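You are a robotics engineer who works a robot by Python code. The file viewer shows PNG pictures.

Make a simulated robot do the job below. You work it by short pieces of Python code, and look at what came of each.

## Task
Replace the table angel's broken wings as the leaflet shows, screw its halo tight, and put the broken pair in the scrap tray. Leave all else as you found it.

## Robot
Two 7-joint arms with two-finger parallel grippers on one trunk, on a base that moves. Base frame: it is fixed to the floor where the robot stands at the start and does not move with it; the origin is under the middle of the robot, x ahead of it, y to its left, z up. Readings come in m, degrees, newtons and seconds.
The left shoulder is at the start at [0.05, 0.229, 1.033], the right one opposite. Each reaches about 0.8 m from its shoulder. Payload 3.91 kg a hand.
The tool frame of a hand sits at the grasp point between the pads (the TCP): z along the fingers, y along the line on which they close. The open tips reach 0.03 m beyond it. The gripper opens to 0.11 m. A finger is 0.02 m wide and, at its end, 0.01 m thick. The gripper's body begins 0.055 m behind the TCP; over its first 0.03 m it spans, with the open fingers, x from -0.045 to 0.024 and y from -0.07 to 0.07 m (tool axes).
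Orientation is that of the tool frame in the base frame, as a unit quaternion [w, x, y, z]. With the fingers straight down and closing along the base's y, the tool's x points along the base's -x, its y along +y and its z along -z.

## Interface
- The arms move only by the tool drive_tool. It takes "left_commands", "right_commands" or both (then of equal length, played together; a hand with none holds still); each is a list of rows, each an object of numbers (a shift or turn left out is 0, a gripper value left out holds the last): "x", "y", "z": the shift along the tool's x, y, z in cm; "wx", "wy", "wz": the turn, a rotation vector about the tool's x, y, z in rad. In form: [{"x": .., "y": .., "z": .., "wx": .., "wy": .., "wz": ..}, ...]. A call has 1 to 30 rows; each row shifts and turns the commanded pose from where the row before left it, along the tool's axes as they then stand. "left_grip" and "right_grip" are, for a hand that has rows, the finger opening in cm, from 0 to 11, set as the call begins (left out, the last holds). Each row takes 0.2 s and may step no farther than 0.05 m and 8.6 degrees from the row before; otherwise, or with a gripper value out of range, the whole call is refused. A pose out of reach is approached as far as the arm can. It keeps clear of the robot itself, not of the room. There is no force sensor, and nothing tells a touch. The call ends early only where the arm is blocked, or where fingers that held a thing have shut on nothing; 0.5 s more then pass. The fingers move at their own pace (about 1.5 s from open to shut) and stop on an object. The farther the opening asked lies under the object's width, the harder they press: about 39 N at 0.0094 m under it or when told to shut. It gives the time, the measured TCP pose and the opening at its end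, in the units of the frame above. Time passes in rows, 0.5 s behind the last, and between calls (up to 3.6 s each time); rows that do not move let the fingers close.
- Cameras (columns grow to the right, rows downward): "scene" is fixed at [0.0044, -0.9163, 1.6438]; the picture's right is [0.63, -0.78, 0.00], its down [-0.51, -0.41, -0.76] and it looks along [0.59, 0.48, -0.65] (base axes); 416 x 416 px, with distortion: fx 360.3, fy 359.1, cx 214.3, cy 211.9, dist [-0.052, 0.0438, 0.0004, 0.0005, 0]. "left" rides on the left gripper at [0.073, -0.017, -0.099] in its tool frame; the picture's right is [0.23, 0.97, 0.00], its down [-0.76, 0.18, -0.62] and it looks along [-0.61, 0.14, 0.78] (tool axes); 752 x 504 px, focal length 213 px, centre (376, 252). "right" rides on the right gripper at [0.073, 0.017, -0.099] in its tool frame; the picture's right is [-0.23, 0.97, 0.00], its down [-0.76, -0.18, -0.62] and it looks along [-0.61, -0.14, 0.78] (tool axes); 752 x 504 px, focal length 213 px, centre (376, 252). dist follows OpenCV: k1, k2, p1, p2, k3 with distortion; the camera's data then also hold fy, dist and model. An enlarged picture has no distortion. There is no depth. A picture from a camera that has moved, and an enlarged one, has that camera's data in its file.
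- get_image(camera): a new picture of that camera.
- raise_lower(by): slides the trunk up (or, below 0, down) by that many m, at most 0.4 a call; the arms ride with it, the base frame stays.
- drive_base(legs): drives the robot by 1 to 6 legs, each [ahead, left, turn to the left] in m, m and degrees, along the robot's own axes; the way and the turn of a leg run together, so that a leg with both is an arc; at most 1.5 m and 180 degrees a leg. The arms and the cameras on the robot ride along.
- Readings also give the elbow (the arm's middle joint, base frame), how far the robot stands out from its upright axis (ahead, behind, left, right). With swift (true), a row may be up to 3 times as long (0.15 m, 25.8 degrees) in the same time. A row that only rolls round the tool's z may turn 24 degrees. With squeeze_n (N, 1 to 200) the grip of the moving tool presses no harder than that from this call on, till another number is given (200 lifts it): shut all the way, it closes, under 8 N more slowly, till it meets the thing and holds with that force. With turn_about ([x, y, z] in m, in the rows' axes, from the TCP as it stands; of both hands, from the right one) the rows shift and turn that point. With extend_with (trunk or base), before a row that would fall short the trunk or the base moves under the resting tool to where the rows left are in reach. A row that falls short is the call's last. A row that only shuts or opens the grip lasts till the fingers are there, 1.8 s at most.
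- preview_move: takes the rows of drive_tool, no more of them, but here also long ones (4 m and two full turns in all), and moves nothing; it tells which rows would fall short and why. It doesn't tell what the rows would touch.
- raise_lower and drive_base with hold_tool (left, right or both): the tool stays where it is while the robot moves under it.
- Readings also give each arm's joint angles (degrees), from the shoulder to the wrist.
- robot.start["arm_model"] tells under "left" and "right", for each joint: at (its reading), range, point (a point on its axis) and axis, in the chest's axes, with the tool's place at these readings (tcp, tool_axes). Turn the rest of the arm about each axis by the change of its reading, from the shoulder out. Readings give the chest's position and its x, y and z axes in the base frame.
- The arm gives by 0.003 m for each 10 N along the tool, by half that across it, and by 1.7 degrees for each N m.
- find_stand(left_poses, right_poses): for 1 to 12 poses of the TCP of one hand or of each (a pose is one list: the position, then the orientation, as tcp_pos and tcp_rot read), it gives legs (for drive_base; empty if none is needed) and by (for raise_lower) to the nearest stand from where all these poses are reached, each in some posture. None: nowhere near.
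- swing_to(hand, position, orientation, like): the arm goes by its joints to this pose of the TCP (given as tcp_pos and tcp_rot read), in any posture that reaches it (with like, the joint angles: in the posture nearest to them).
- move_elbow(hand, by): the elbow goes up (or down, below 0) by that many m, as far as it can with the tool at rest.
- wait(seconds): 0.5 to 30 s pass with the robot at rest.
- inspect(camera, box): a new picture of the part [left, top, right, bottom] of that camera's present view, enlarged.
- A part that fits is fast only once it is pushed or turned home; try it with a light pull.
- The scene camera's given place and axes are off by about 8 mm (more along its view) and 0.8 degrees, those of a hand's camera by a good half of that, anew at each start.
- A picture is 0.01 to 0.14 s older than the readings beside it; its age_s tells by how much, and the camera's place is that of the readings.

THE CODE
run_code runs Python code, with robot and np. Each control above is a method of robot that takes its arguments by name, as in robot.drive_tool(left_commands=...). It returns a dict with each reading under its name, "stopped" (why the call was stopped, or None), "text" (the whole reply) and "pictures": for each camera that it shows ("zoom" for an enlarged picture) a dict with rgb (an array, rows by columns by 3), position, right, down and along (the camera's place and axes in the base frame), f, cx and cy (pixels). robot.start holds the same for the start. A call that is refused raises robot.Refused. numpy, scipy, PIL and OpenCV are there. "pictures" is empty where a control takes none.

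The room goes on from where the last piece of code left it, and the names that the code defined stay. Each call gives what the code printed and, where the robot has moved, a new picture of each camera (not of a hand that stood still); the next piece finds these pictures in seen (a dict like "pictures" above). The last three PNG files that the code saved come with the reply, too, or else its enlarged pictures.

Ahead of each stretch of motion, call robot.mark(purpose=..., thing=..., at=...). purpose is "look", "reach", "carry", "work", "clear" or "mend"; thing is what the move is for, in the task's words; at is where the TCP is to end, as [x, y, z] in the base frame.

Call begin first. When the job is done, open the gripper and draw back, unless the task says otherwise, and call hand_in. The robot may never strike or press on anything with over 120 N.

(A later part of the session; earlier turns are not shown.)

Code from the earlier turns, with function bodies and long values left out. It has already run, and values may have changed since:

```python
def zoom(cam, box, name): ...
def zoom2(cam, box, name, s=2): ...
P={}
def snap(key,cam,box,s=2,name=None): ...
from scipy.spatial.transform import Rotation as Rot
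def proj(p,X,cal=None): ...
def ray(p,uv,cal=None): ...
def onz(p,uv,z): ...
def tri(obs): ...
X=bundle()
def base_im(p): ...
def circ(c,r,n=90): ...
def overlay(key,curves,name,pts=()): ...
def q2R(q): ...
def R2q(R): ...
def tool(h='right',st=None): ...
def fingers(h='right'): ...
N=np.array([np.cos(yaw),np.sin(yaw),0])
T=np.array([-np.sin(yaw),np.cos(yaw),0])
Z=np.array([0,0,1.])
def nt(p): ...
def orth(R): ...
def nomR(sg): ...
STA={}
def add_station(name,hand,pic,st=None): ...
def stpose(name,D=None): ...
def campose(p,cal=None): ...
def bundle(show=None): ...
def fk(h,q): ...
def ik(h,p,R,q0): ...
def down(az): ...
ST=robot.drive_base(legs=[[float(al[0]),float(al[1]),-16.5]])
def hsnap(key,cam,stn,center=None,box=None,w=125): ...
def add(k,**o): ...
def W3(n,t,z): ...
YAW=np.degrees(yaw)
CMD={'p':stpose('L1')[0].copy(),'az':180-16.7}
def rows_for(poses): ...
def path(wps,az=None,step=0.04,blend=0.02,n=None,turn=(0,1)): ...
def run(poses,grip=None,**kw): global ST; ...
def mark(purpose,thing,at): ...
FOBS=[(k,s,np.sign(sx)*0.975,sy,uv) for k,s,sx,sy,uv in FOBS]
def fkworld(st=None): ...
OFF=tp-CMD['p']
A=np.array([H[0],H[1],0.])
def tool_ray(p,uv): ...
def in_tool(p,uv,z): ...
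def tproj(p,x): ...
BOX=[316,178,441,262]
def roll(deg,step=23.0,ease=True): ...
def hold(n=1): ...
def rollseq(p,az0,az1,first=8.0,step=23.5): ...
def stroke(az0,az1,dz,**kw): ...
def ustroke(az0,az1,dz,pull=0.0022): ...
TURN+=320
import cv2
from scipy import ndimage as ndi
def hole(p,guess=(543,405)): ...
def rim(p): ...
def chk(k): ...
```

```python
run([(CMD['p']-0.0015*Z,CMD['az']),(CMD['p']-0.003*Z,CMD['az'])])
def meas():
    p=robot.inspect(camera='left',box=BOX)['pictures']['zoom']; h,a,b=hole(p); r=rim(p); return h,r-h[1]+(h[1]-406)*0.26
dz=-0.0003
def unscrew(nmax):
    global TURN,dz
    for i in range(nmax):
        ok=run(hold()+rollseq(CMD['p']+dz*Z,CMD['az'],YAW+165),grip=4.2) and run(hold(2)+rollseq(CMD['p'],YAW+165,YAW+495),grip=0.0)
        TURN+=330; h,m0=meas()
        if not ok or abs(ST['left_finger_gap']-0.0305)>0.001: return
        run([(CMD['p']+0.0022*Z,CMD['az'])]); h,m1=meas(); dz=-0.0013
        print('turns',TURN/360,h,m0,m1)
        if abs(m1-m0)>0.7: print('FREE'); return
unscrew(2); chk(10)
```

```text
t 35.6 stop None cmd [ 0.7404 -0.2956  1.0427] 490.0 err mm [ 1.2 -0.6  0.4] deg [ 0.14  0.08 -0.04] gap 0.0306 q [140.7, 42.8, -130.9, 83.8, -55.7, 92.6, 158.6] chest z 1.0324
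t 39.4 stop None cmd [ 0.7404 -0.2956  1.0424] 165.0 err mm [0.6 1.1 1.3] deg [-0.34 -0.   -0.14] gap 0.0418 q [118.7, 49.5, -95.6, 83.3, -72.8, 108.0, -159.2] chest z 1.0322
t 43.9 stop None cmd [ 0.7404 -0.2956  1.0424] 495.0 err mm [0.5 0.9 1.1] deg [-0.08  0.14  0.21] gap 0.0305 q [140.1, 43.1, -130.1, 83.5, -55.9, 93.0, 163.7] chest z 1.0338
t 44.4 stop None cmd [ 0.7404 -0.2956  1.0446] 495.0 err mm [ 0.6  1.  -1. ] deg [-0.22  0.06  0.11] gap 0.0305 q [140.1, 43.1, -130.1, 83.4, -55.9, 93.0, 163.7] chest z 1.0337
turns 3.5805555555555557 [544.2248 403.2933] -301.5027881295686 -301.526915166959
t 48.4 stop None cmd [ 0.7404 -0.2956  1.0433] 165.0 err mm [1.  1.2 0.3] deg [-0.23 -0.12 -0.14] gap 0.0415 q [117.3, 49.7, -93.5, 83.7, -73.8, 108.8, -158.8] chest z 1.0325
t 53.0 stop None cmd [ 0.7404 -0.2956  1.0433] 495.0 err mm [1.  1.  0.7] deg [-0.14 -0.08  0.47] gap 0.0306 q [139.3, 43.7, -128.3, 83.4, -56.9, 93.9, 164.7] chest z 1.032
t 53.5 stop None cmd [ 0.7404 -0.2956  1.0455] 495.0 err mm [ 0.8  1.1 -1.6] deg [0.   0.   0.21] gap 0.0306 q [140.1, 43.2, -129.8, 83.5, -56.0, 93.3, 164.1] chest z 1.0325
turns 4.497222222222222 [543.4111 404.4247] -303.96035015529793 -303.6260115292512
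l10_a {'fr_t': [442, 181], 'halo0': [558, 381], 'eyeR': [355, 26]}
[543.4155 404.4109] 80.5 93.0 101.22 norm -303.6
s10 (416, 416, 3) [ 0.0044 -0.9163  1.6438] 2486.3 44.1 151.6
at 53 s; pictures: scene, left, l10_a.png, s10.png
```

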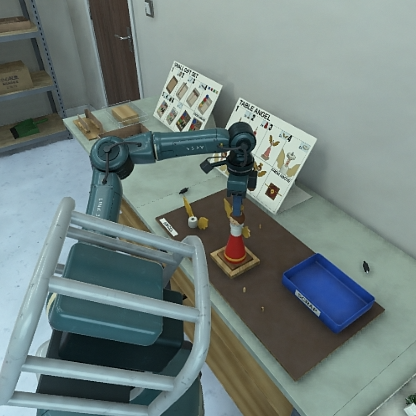

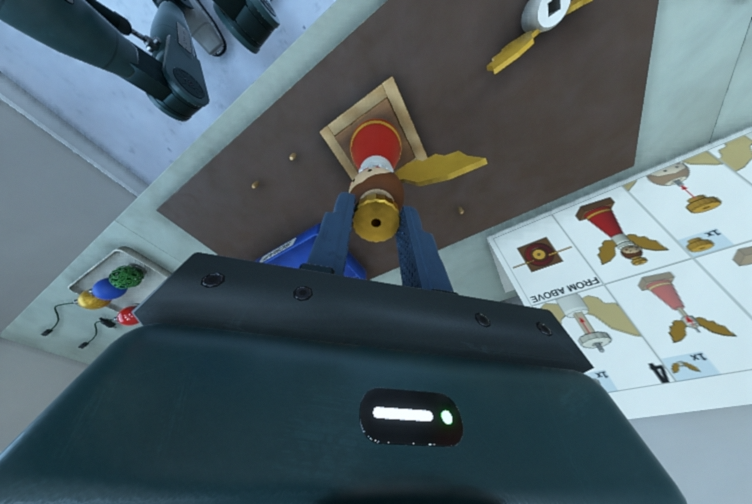

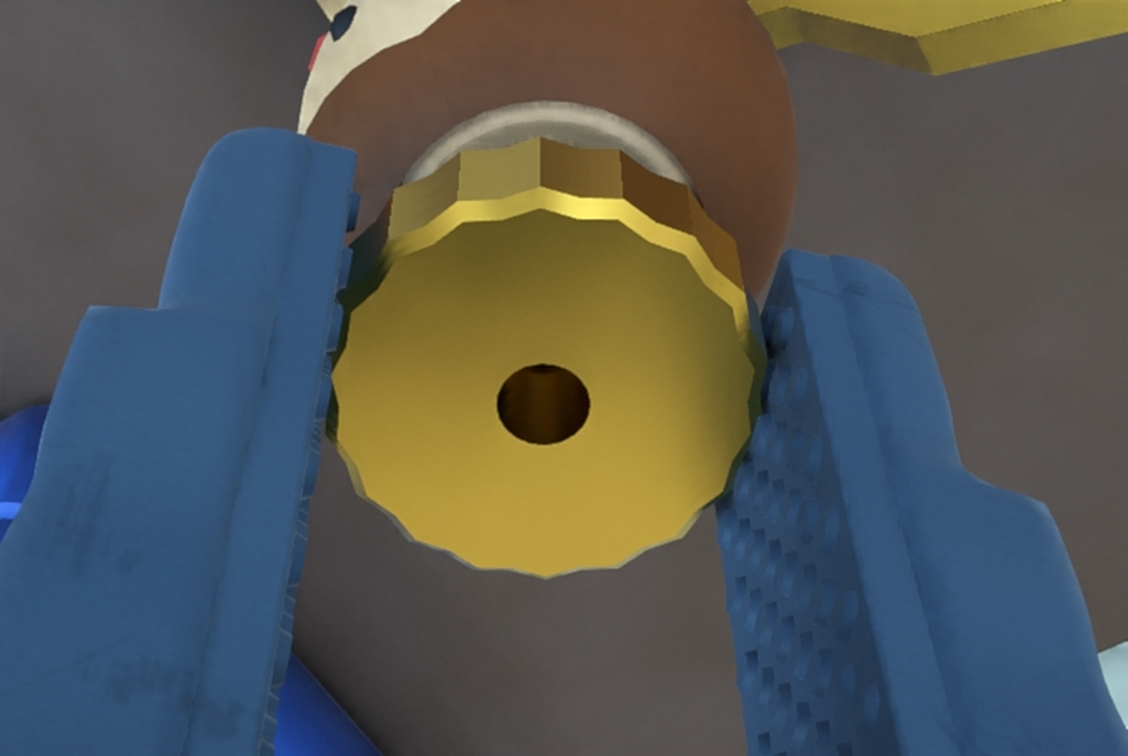

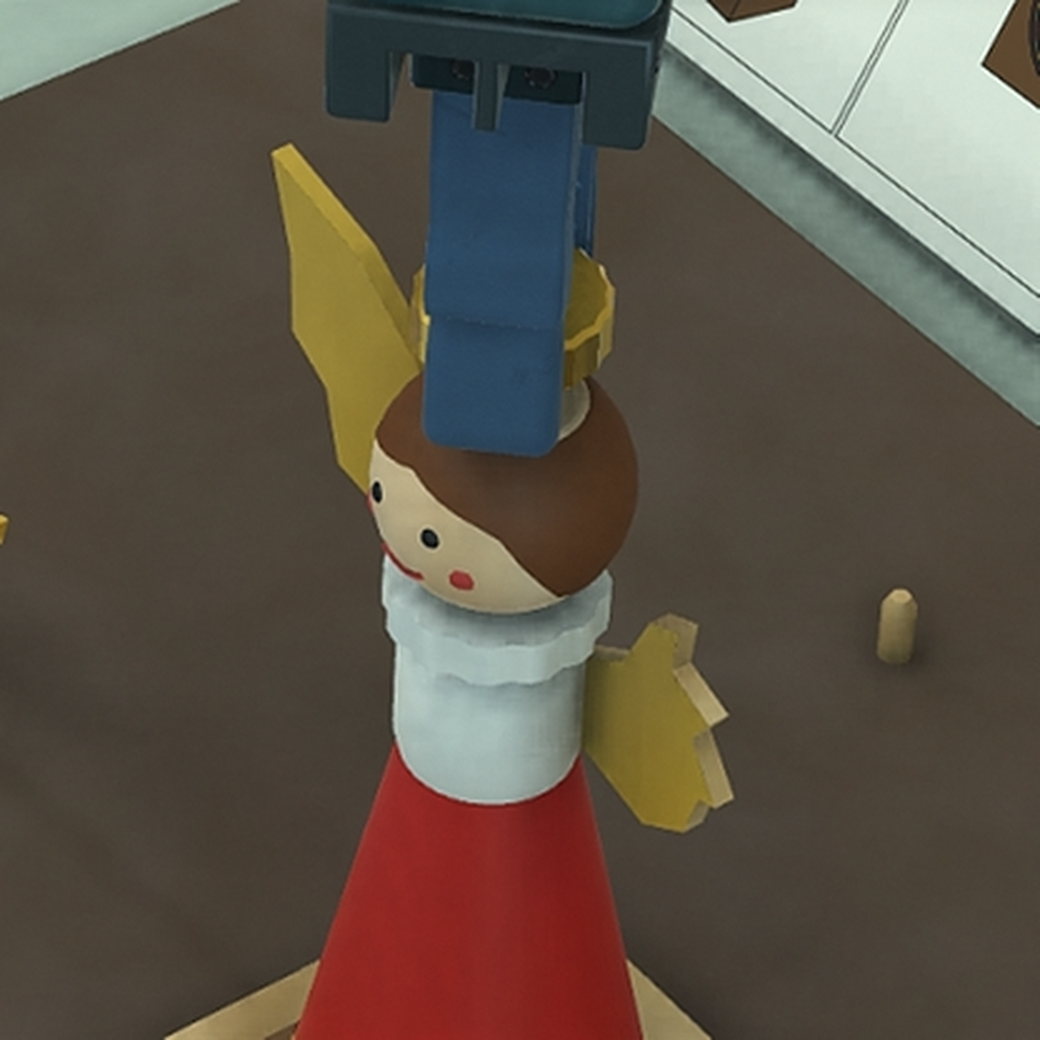

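```python
unscrew(1); chk(11)
```

```text
t 57.5 stop None cmd [ 0.7404 -0.2956  1.0442] 165.0 err mm [ 0.8  1.1 -0.5] deg [ 0.11  0.   -0.25] gap 0.0424 q [117.2, 49.6, -93.4, 83.7, -74.0, 108.9, -159.0] chest z 1.0343
t 62.0 stop None cmd [ 0.7404 -0.2956  1.0442] 495.0 err mm [ 1.   1.1 -0.6] deg [ 0.19 -0.17  0.06] gap 0.0303 q [139.1, 43.8, -127.9, 83.7, -57.4, 93.9, 164.5] chest z 1.0332
t 62.4 stop None cmd [ 0.7404 -0.2956  1.0464] 495.0 err mm [ 0.5  1.1 -0.6] deg [ 0.22 -0.06 -0.3 ] gap 0.0303 q [139.1, 43.7, -127.8, 83.4, -57.3, 94.3, 164.2] chest z 1.0332
turns 5.413888888888889 [544.0196 403.7337] -304.88726115723296 -313.27400702155154
FREE
l11_a {'fr_t': [440, 179], 'halo0': [556, 373], 'eyeR': [351, 23]}
[544.0208 403.7338] 80.6 93.0 91.09 norm -313.23
s11 (416, 416, 3) [ 0.0044 -0.9163  1.6438] 2486.3 44.1 151.6
at 62 s; pictures: scene, l11_a.png, s11.png
```

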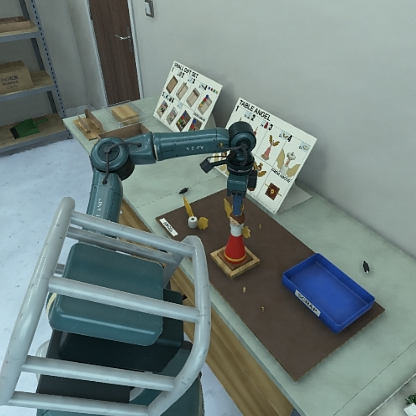

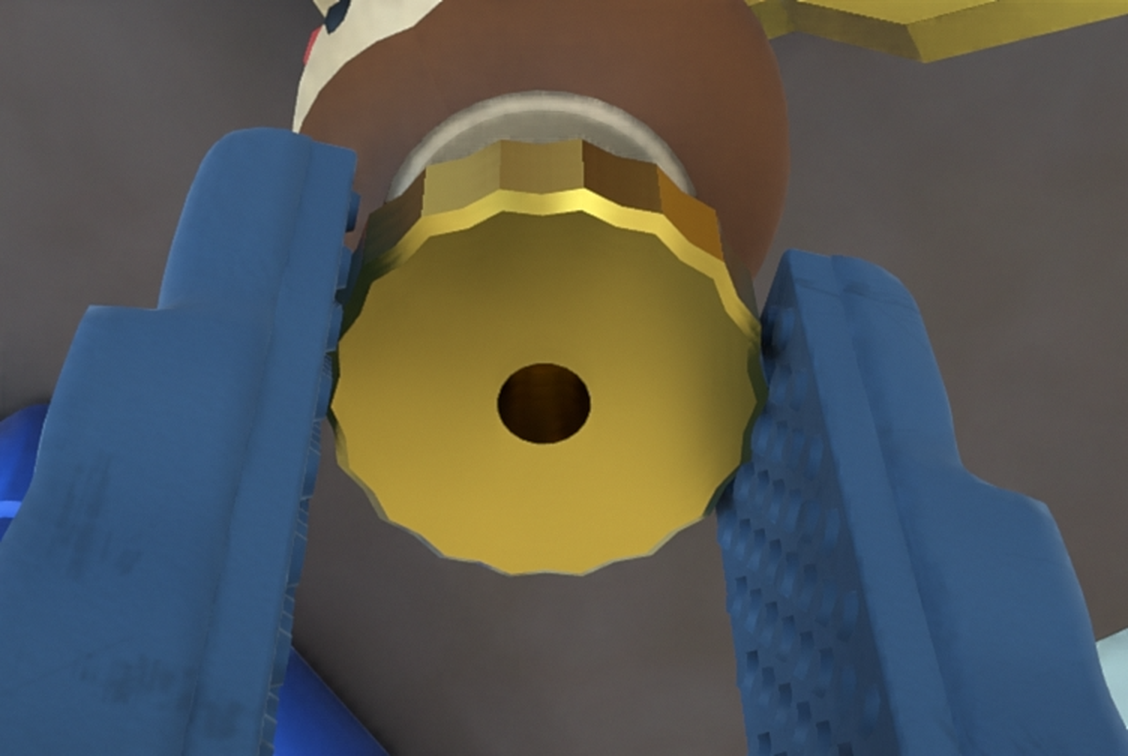

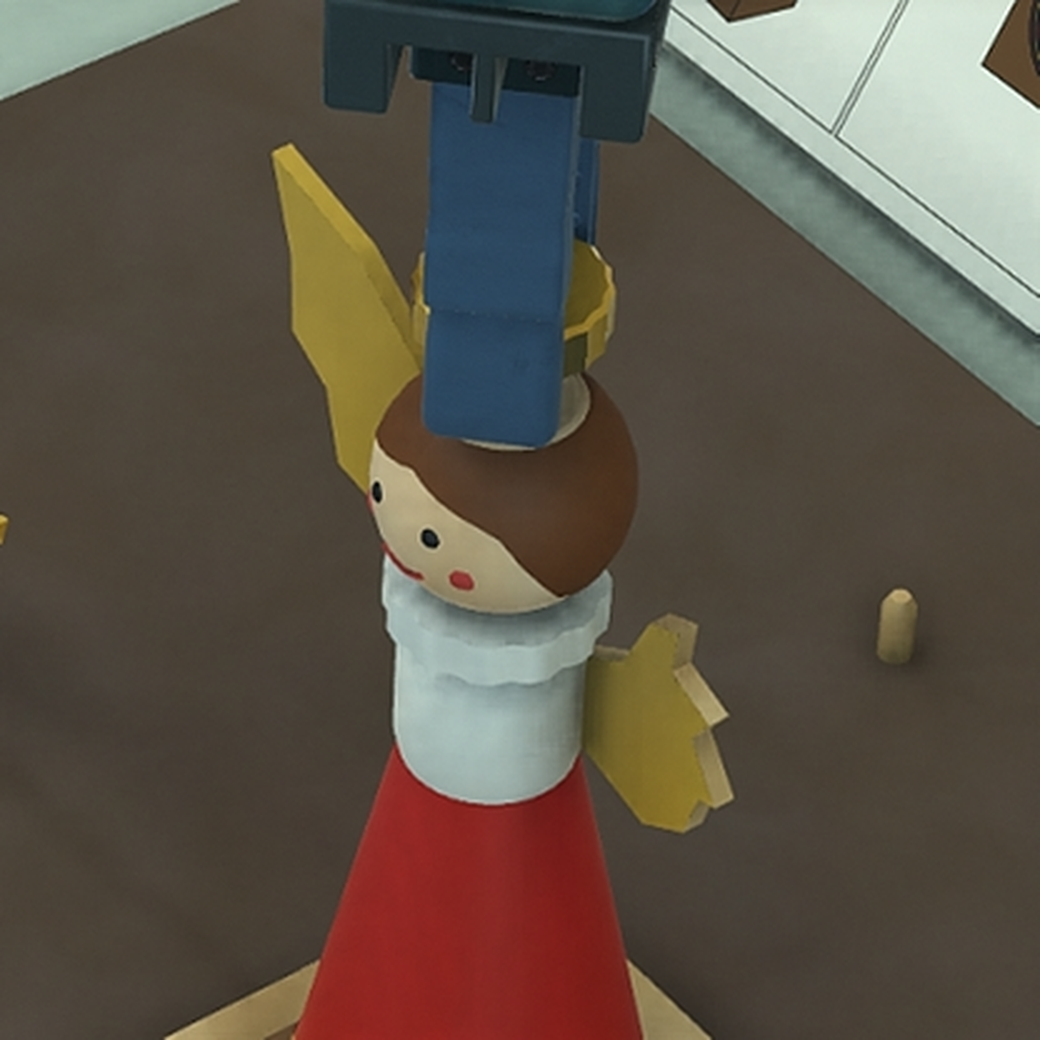

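```python
ZM=0.811
HALO_SPOT=W3(0.70,-0.605,ZM)
AX=CMD['p']*[1,1,0]   # commanded xy that centres the tool on the post
mark('carry',"the angel's halo",HALO_SPOT+0.038*Z)
run(path([CMD['p']+0.022*Z],step=0.006))
hsnap('l12_a','left','L12',box=[316,150,441,234]);snap('s12','scene',[208,190,268,250],2.5);
```

```text
t 64.0 stop None cmd [ 0.7404 -0.2956  1.0684] 495.0 err mm [ 1.4 -0.5  1.4] deg [ 0.08 -0.14 -0.3 ] gap 0.0303 q [141.1, 41.9, -128.3, 80.3, -55.3, 96.6, 162.7] chest z 1.0327
l12_a {'fr_t': [448, 373], 'fl_t': [990, 46], 'halo0': [559, 473], 'eyeL': [501, 91], 'eyeR': [375, 174]}
s12 (416, 416, 3) [ 0.0044 -0.9163  1.6438] 2486.3 44.1 151.6
at 64 s; pictures: scene, left, l12_a.png, s12.png
```

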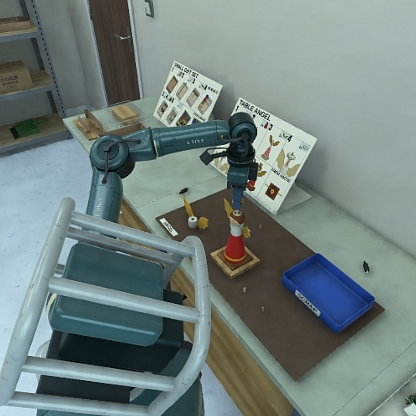

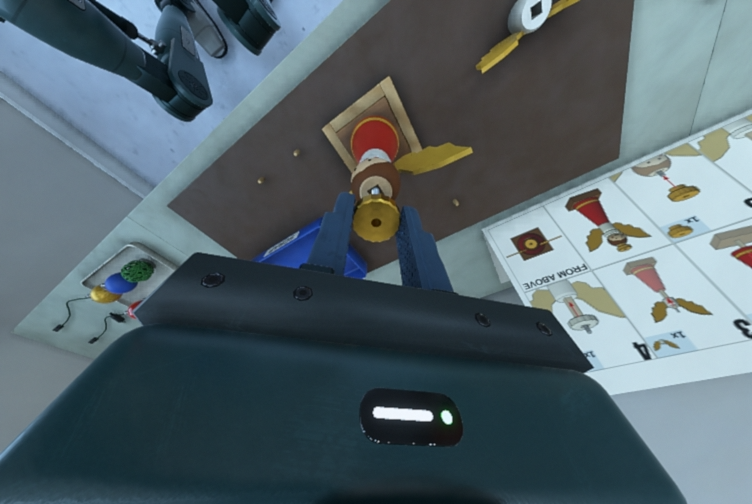

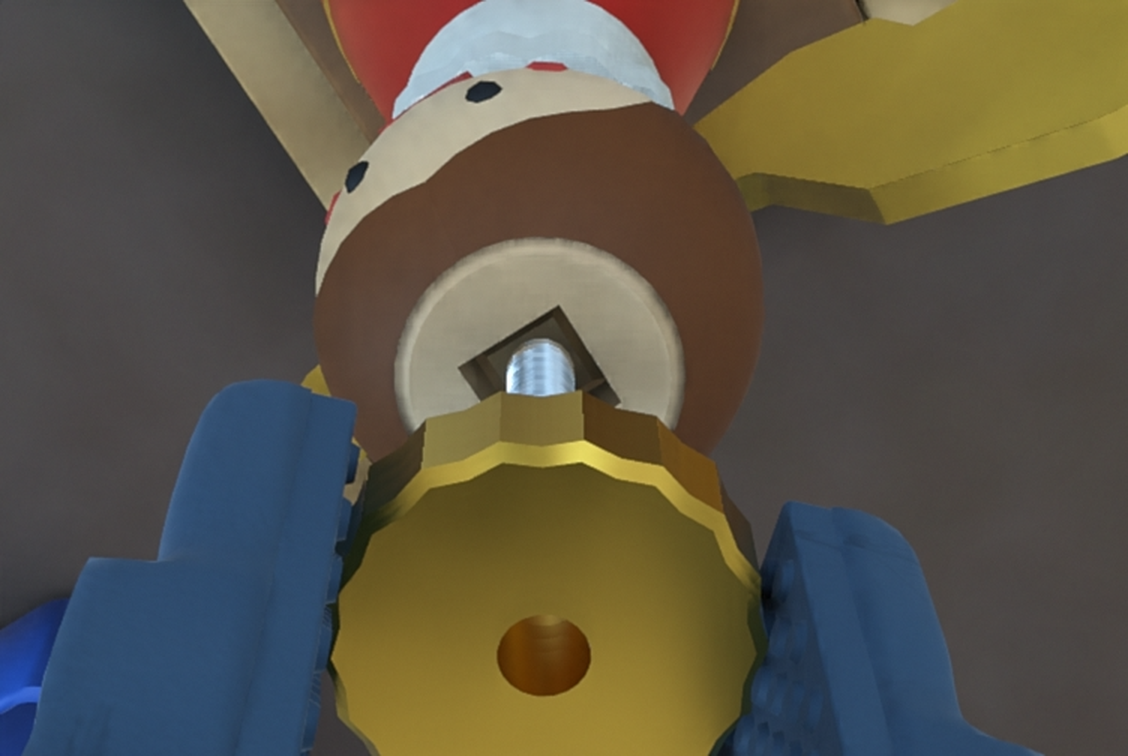

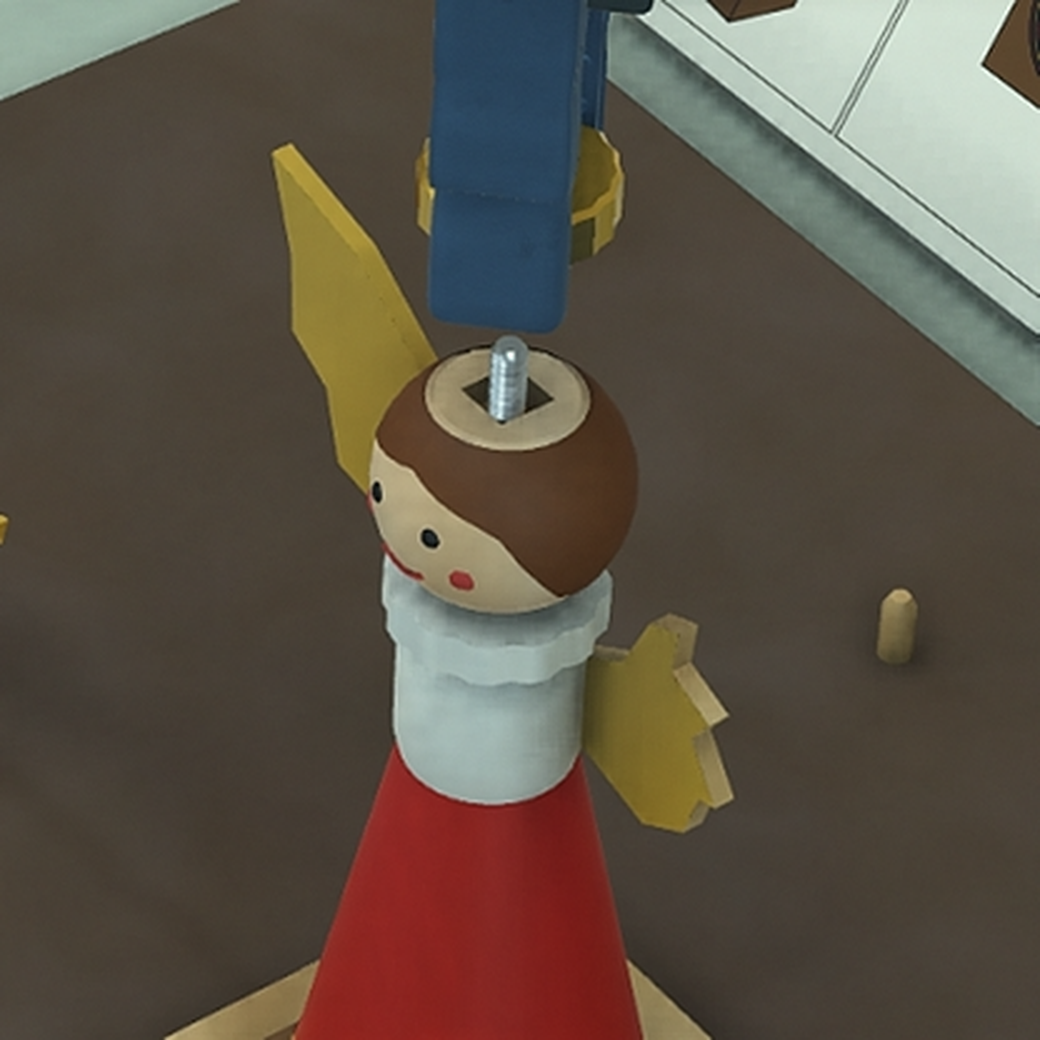

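```python
def onaxis(p,uv,a=None):
    a=A if a is None else a
    c,d=ray(p,uv); s=((a[:2]-c[:2])@d[:2])/(d[:2]@d[:2]); return c+s*d
print('head top',nt(onaxis(P['s12'],(507.5,394.5))),'stud top',nt(onaxis(P['s12'],(510,345))),'eye',nt(onaxis(P['s12'],(429.5,538),X['eyeR'])),nt(X['eyeR']))
pp=path([W3(0.72,-0.44,1.06),HALO_SPOT+0.10*Z-OFF,HALO_SPOT+0.046*Z-OFF],az=YAW+400,blend=0.09,step=0.042)
r=robot.preview_move(left_commands=rows_for(pp));print(len(pp),r['text'])
if 'every row' in r['text']:
    run(pp)
    def ssnap(key,c,w=60):
        u,v=proj(dict(robot.start['pictures']['scene'],cam='scene',s=1),c); return snap(key,'scene',[int(round(a)) for a in (u-w/2,v-w/2,u+w/2,v+w/2)],2.5)
    ssnap('s13',HALO_SPOT+0.03*Z)
    hsnap('l13_a','left','L13',box=BOX)
    tp,tR=stpose('L13'); print(nt(tp))
    overlay('s13',fingers('left')+[circ(tp-0.0175*Z,.0155),circ(tp-0.0375*Z,.009),circ(tp*[1,1,0]+ZM*Z,.009)],'s13.png')
```

```text
head top [ 0.742  -0.2942  1.0034] stud top [ 0.742  -0.2942  1.0136] eye [ 0.722  -0.3012  0.988 ] [ 0.7219 -0.3011  0.9884]
15 every row is in reach
t 67.4 stop None cmd [ 0.6984 -0.606   0.856 ] 400.0 err mm [ 1.1  0.4 -0.4] deg [0.2  0.11 0.2 ] gap 0.0303 q [111.5, 8.7, -114.1, 90.3, -67.5, 70.8, 113.6] chest z 1.0332
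s13 (416, 416, 3) [ 0.0044 -0.9163  1.6438] 2438.6 -363.4 -655.5
l13_a {}
[ 0.699  -0.6047  0.8561]
at 67 s; pictures: scene, left, l13_a.png, s13.png
```

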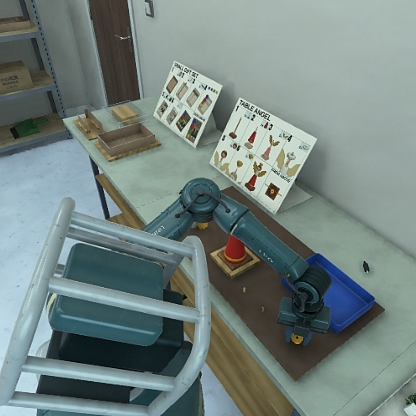

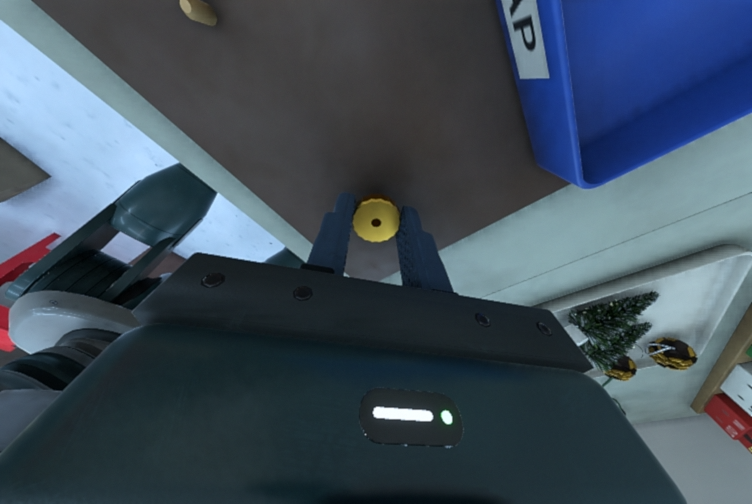

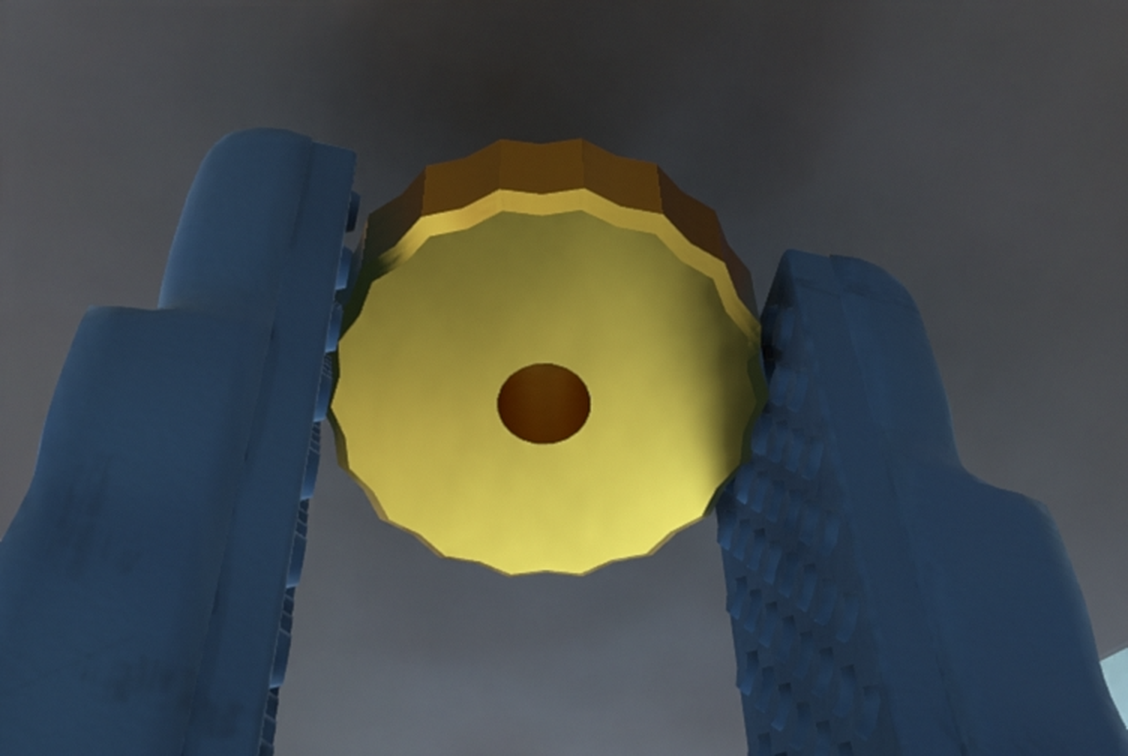

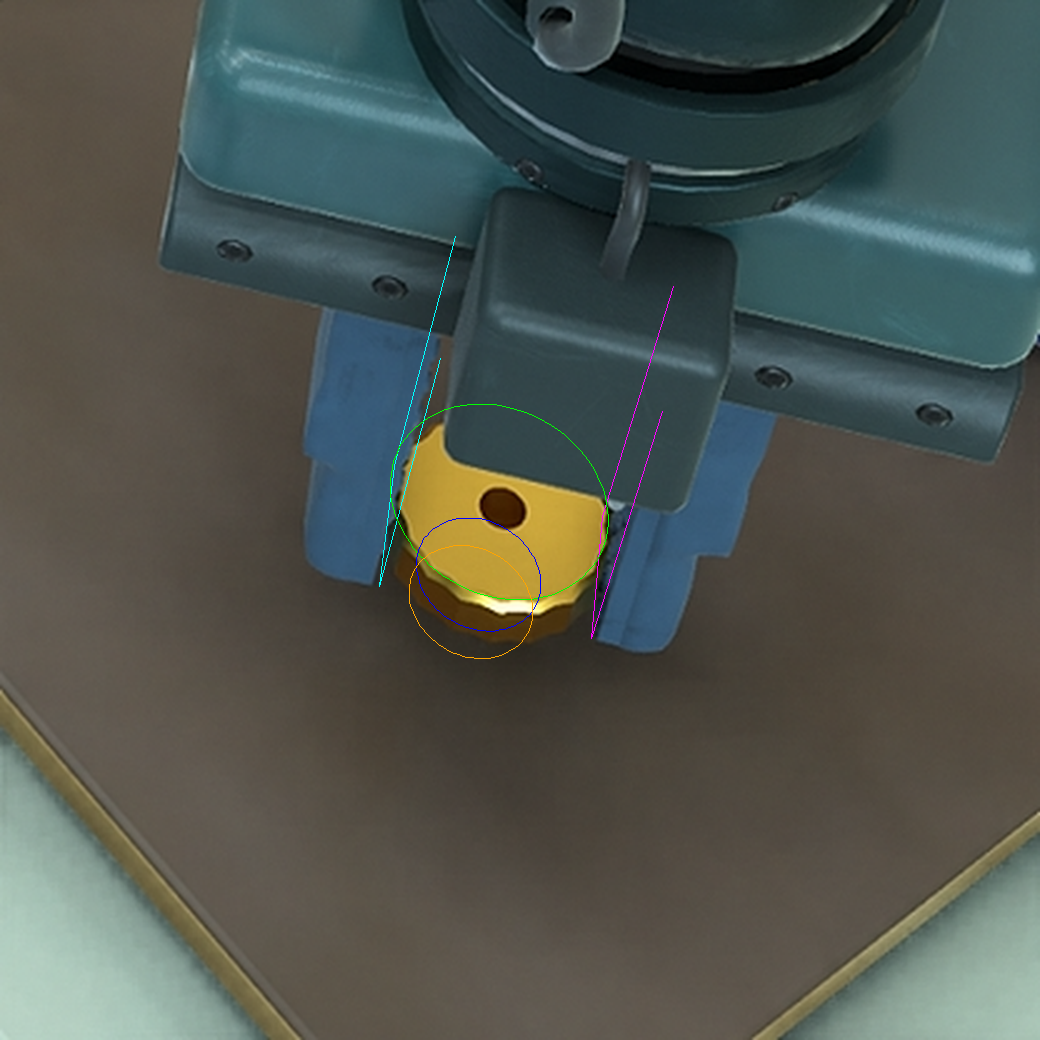

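```python
print('elbow',nt(np.array(ST['left_elbow'])))
run(path([CMD['p']-0.0105*Z],step=0.004))
HALO_CMD=(CMD['p'].copy(),CMD['az'])
ZH=1.0037  # head top
mark('reach',"the angel's head",A+(ZH+0.006)*Z)
pp=hold()+path([CMD['p']+0.09*Z,W3(0.72,-0.44,1.07),AX+1.062*Z],az=YAW+270,blend=0.06,step=0.042,turn=(0.1,1))
run(pp,grip=5.8)
hsnap('l14_a','left','L14',box=[316,150,441,234]);hsnap('l14_b','left','L14',center=W3(.73,-.35,.82),w=160);snap('s14','scene',[208,180,268,240],2.5);overlay('s14',fingers('left'),'s14.png')
```

```text
elbow [ 0.5971 -0.3353  1.1372]
t 68.4 stop None cmd [ 0.6984 -0.606   0.8455] 400.0 err mm [ 1.1 -0.   2.6] deg [ 0.16 -0.05  0.34] gap 0.0303 q [110.6, 8.4, -114.7, 90.3, -68.3, 69.9, 114.0] chest z 1.0333
t 72.9 stop None cmd [ 0.7404 -0.2956  1.062 ] 270.0 err mm [0.4 2.  1.2] deg [ 0.09 -0.07 -0.03] gap 0.0585 q [124.6, 47.8, -101.8, 81.2, -69.3, 107.3, -55.7] chest z 1.0334
l14_a {'nl_t': [750, 330], 'fl_t': [146, 191], 'nl_b': [744, 300], 'halo0': [519, 499], 'eyeL': [708, 447], 'eyeR': [750, 312]}
l14_b {'nr_t': [780, 453], 'fr_t': [204, 283], 'nr_b': [766, 445], 'peg1': [882, 50]}
s14 (416, 416, 3) [ 0.0044 -0.9163  1.6438] 2486.3 44.1 221.3
at 73 s; pictures: scene, left, l14_a.png, l14_b.png, s14.png
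```

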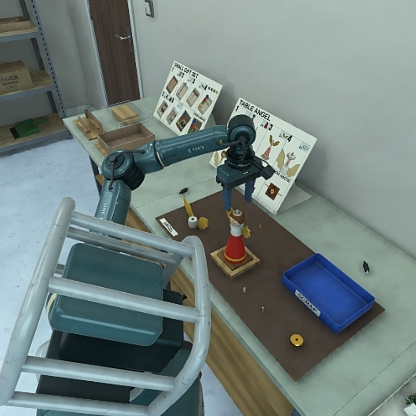

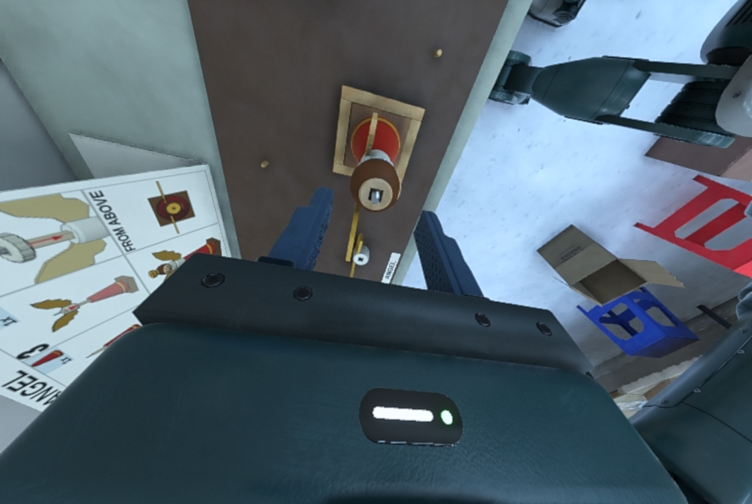

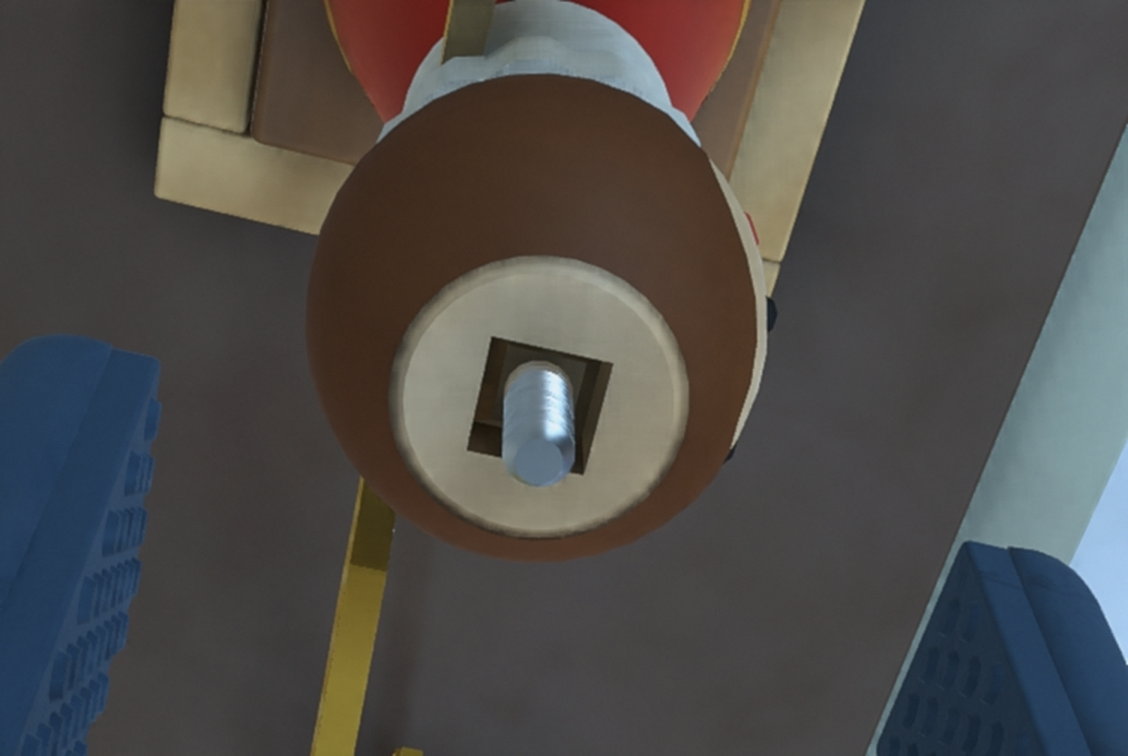

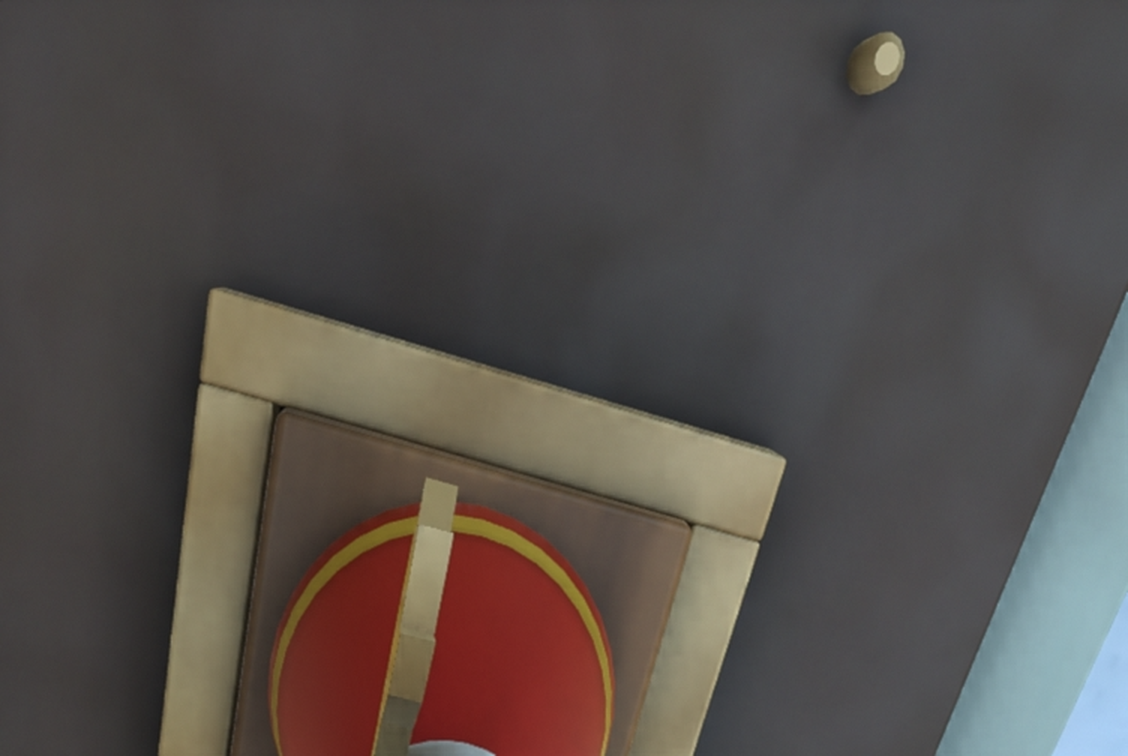

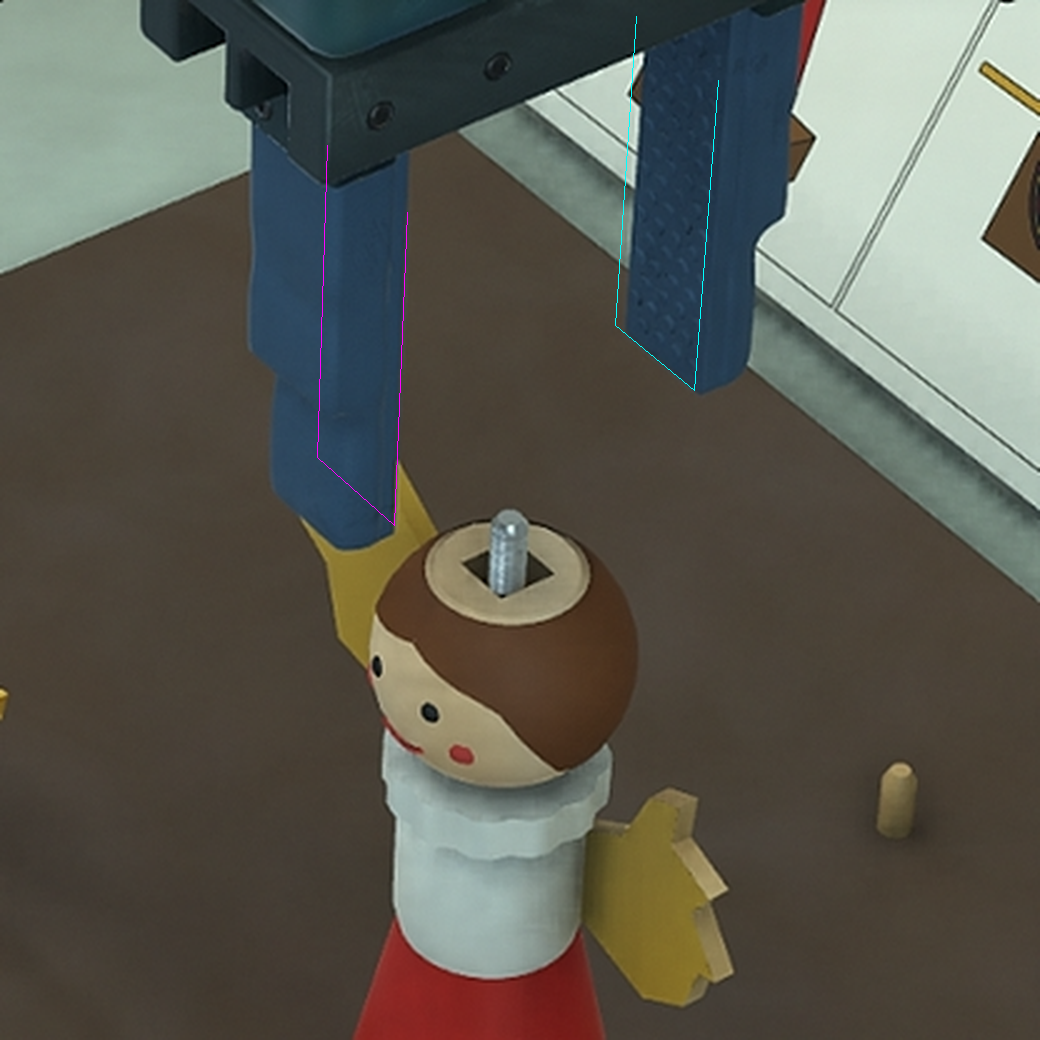

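```python
add('l14_a',fl_t=(154,196),hd_fr=(491,337),hd_nr=(614,363),hd_nl=(583,475),stud=(538,462))
add('l14_b',nr_t=(786,460),fr_t=(209,290),peg1=(887,58))
add('s12',hd_nl=(462,390),hd_fr=(553,399),hd_nr=(502,424),stud=(510,345))
STA['L14']['gap']=0.0583+0.0013
FOBS+=[('l14_a','L14',.975,-1,(160,359)),('l14_a','L14',.975,1,(965,540)),('s14','L14',.975,-1,(698,395)),('s14','L14',-.975,-1,(624,333)),('s14','L14',.975,1,(393,535))]
bundle(['halo0','peg1','peg2','nr_b','h_nl','h_fr','hd_fr','hd_nr','hd_nl','stud'])
tp,tR=stpose('L14');print('tool',nt(tp),'tool-cmd',nt(tp-CMD['p'])*1000,'rot err',nt(np.degrees(Rot.from_matrix(tR@down(CMD['az']).T).as_rotvec())))
print('stud in tool',tR.T@(X['stud']-tp)*1000)
def sq(p,uvs,z):
    q=np.array([in_tool(p,uv,z) for uv in uvs]); e=np.roll(q,-1,0)-q
    an=(np.degrees(np.arctan2(e[:,1],e[:,0]))+45)%90-45
    print('centre mm',q.mean(0)*1000,'sides',np.linalg.norm(e,axis=1)*1000,'angles',an,an.mean()); return q.mean(0)
zz=(tR.T@(X['hd_nr']-tp))[2]
sq(P['l14_a'],[(491,337),(614,363),(583,475),(467,450)],zz)
tp3,tR3=stpose('L3');print(tR3.T@(X['halo0']-tp3)*1000)
```

```text
scene [-1.0962  3.4252 -2.3895] [ 0.4678 -0.0942 -0.1525]
left [-1.4124  3.8535  3.4082] [-0.3159  0.5418 -0.238 ]
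right [ 1.7623 -0.1092  4.0035] [ 0.3858  0.0704 -0.3063]
R0 [-0.004   0.2316  0.2169] [-0.013  -0.0033 -0.0124]
L0 [-0.0597 -0.2494  0.0244] [-0.0359  0.009   0.027 ]
L1 [0.133  0.4385 0.5842] [ 0.0381 -0.0534  0.0176]
R1 [-0.0402  0.0945  0.0663] [0.028  0.0258 0.0254]
L2 [-0.1392  0.1206 -0.6569] [ 0.0316  0.0083 -0.0019]
L3 [-0.1137 -0.2452 -0.0373] [ 0.0449 -0.0129 -0.0247]
L4 [-0. -0.  0.] [-0. -0. -0.]
L5 [0. 0. 0.] [ 0. -0.  0.]
L6 [ 0. -0. -0.] [-0.  0. -0.]
L7 [ 0.  0. -0.] [ 0.  0. -0.]
L8 [-0.  0.  0.] [-0.  0. -0.]
L9 [ 0.  0. -0.] [-0.  0. -0.]
L10 [-0. -0.  0.] [-0. -0.  0.]
L11 [ 0. -0. -0.] [0. 0. 0.]
L12 [0. 0. 0.] [ 0. -0.  0.]
L13 [-0. -0. -0.] [-0. -0.  0.]
L14 [ 0.2597 -0.3757 -0.2063] [-0.0201 -0.0506  0.005 ]
nr_b [ 0.6878 -0.3486  0.8113] [0.4 0.3 0.5] [[-0.2, 0.1], [0.4, -0.1], [-0.3, 0.2], [-0.3, 0.4], [-0.0, -0.3]]
peg1 [ 0.6921 -0.4042  0.8259] [0.4 0.3 0.5] [[0.2, 0.1], [-0.1, 0.7], [0.1, 0.5], [-0.1, 1.2], [-0.0, 0.0], [-0.2, 0.3], [0.1, -0.4], [-0.1, -0.5], [-0.0, 0.2]]
peg2 [ 0.6923 -0.4843  0.826 ] [0.4 0.4 0.5] [[0.3, 0.6], [0.8, 1.2], [0.2, 0.1], [0.4, 0.7], [-0.4, -0.6]]
halo0 [ 0.7416 -0.294   1.0219] [0.3 0.3 0.4] [[0.4, 0.4], [0.2, -0.7], [1.0, 0.1], [0.5, 0.4], [-0.5, -0.0]]
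h_nl [ 0.7156 -0.0792  0.8393] [0.5 0.5 0.6] [[0.0, 0.5], [0.2, 0.1], [-0.0, -0.5], [-0.1, 0.1], [0.2, 0.4]]
h_fr [ 0.7261 -0.0896  0.8393] [0.5 0.5 0.6] [[-0.1, 0.3], [-0.0, 0.1], [-0.2, -0.1], [-0.1, 0.3], [0.3, -0.1]]
hd_fr [ 0.7462 -0.3     1.0044] [0.4 0.4 0.6] [[0.1, 0.4], [0.7, 0.4]]
hd_nr [ 0.7356 -0.3004  1.0046] [0.4 0.4 0.5] [[-0.0, -0.0], [-0.1, -0.0]]
hd_nl [ 0.7356 -0.2897  1.0044] [0.4 0.4 0.5] [[-0.1, -0.6], [-1.0, -0.7]]
stud [ 0.7409 -0.2947  1.0146] [0.4 0.4 0.5] [[-0.1, -0.4], [-0.7, -0.5]]
fingers [[-0.4, -0.5], [1.3, 0.7], [-0.8, 0.9], [-0.4, -1.4], [-1.0, 0.4], [1.9, -0.1], [0.2, -0.0], [-0.2, 2.8], [-1.0, -0.9], [-0.8, 0.8], [2.8, 2.4], [0.0, -1.3], [-3.7, 2.7], [-1.6, -1.7], [-2.1, -0.7], [-1.7, -1.3], [1.9, -0.6], [-1.7, -1.8], [2.0, 1.5], [-0.7, -0.0], [1.6, 0.2]]
tool [ 0.7403 -0.2946  1.0623] tool-cmd [-0.0603  0.9999  0.3092] rot err [ 0.1287 -0.188   0.0019]
stud in tool [ 0.1541 -0.4292 47.7428]
centre mm [ 0.5044 -0.4037 57.6397] sides [10.6698 10.596  10.4705 10.455 ] angles [-1.1731  0.0005 -0.4138 -1.0808] -0.6668007213129243
[-0.1086 -0.4609 18.1742]
at 73 s; pictures: none, as the robot has not moved
```

```python
S=X['stud'].copy(); A=S*[1,1,0]
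AX=CMD['p']*[1,1,0]+0.0004*N-0.0003*T
run(path([AX+1.0077*Z],step=0.014))
run(hold(2),grip=0.0)
HEAD_CMD=CMD['p'].copy()
BOX2=[316,190,441,274]
hsnap('l15_a','left','L15',box=BOX2);snap('s15','scene',[208,190,268,250],2.5);print(tproj(P['l15_a'],[[0,0,.0035],[0,0,-.0066]]))
```

```text
t 74.5 stop None cmd [ 0.7408 -0.2959  1.0077] 270.0 err mm [-0.3  0.2  0.6] deg [ 0.28 -0.21  0.13] gap 0.0585 q [119.7, 51.1, -102.7, 87.8, -72.1, 101.3, -53.3] chest z 1.0334
t 75.7 stop None cmd [ 0.7408 -0.2959  1.0077] 270.0 err mm [-0.2  0.4  0.5] deg [ 0.28 -0.21  0.13] gap 0.0406 q [119.7, 51.1, -102.7, 87.7, -72.2, 101.4, -53.4] chest z 1.0334
l15_a {'nl_t': [783, 115], 'nl_b': [776, 75], 'halo0': [523, 596], 'eyeL': [765, 426], 'eyeR': [823, 271], 'lab_fr': [701, 726], 'lab_nr': [781, 740], 'wr_n': [403, 671], 'wr_f': [378, 666], 'hd_fr': [477, 333], 'hd_nr': [640, 364], 'hd_nl': [598, 491], 'stud': [539, 512]}
s15 (416, 416, 3) [ 0.0044 -0.9163  1.6438] 2486.3 44.1 151.6
[[546.0903 407.8658]
 [547.2042 502.529 ]]
at 76 s; pictures: scene, left, l15_a.png, s15.png
```

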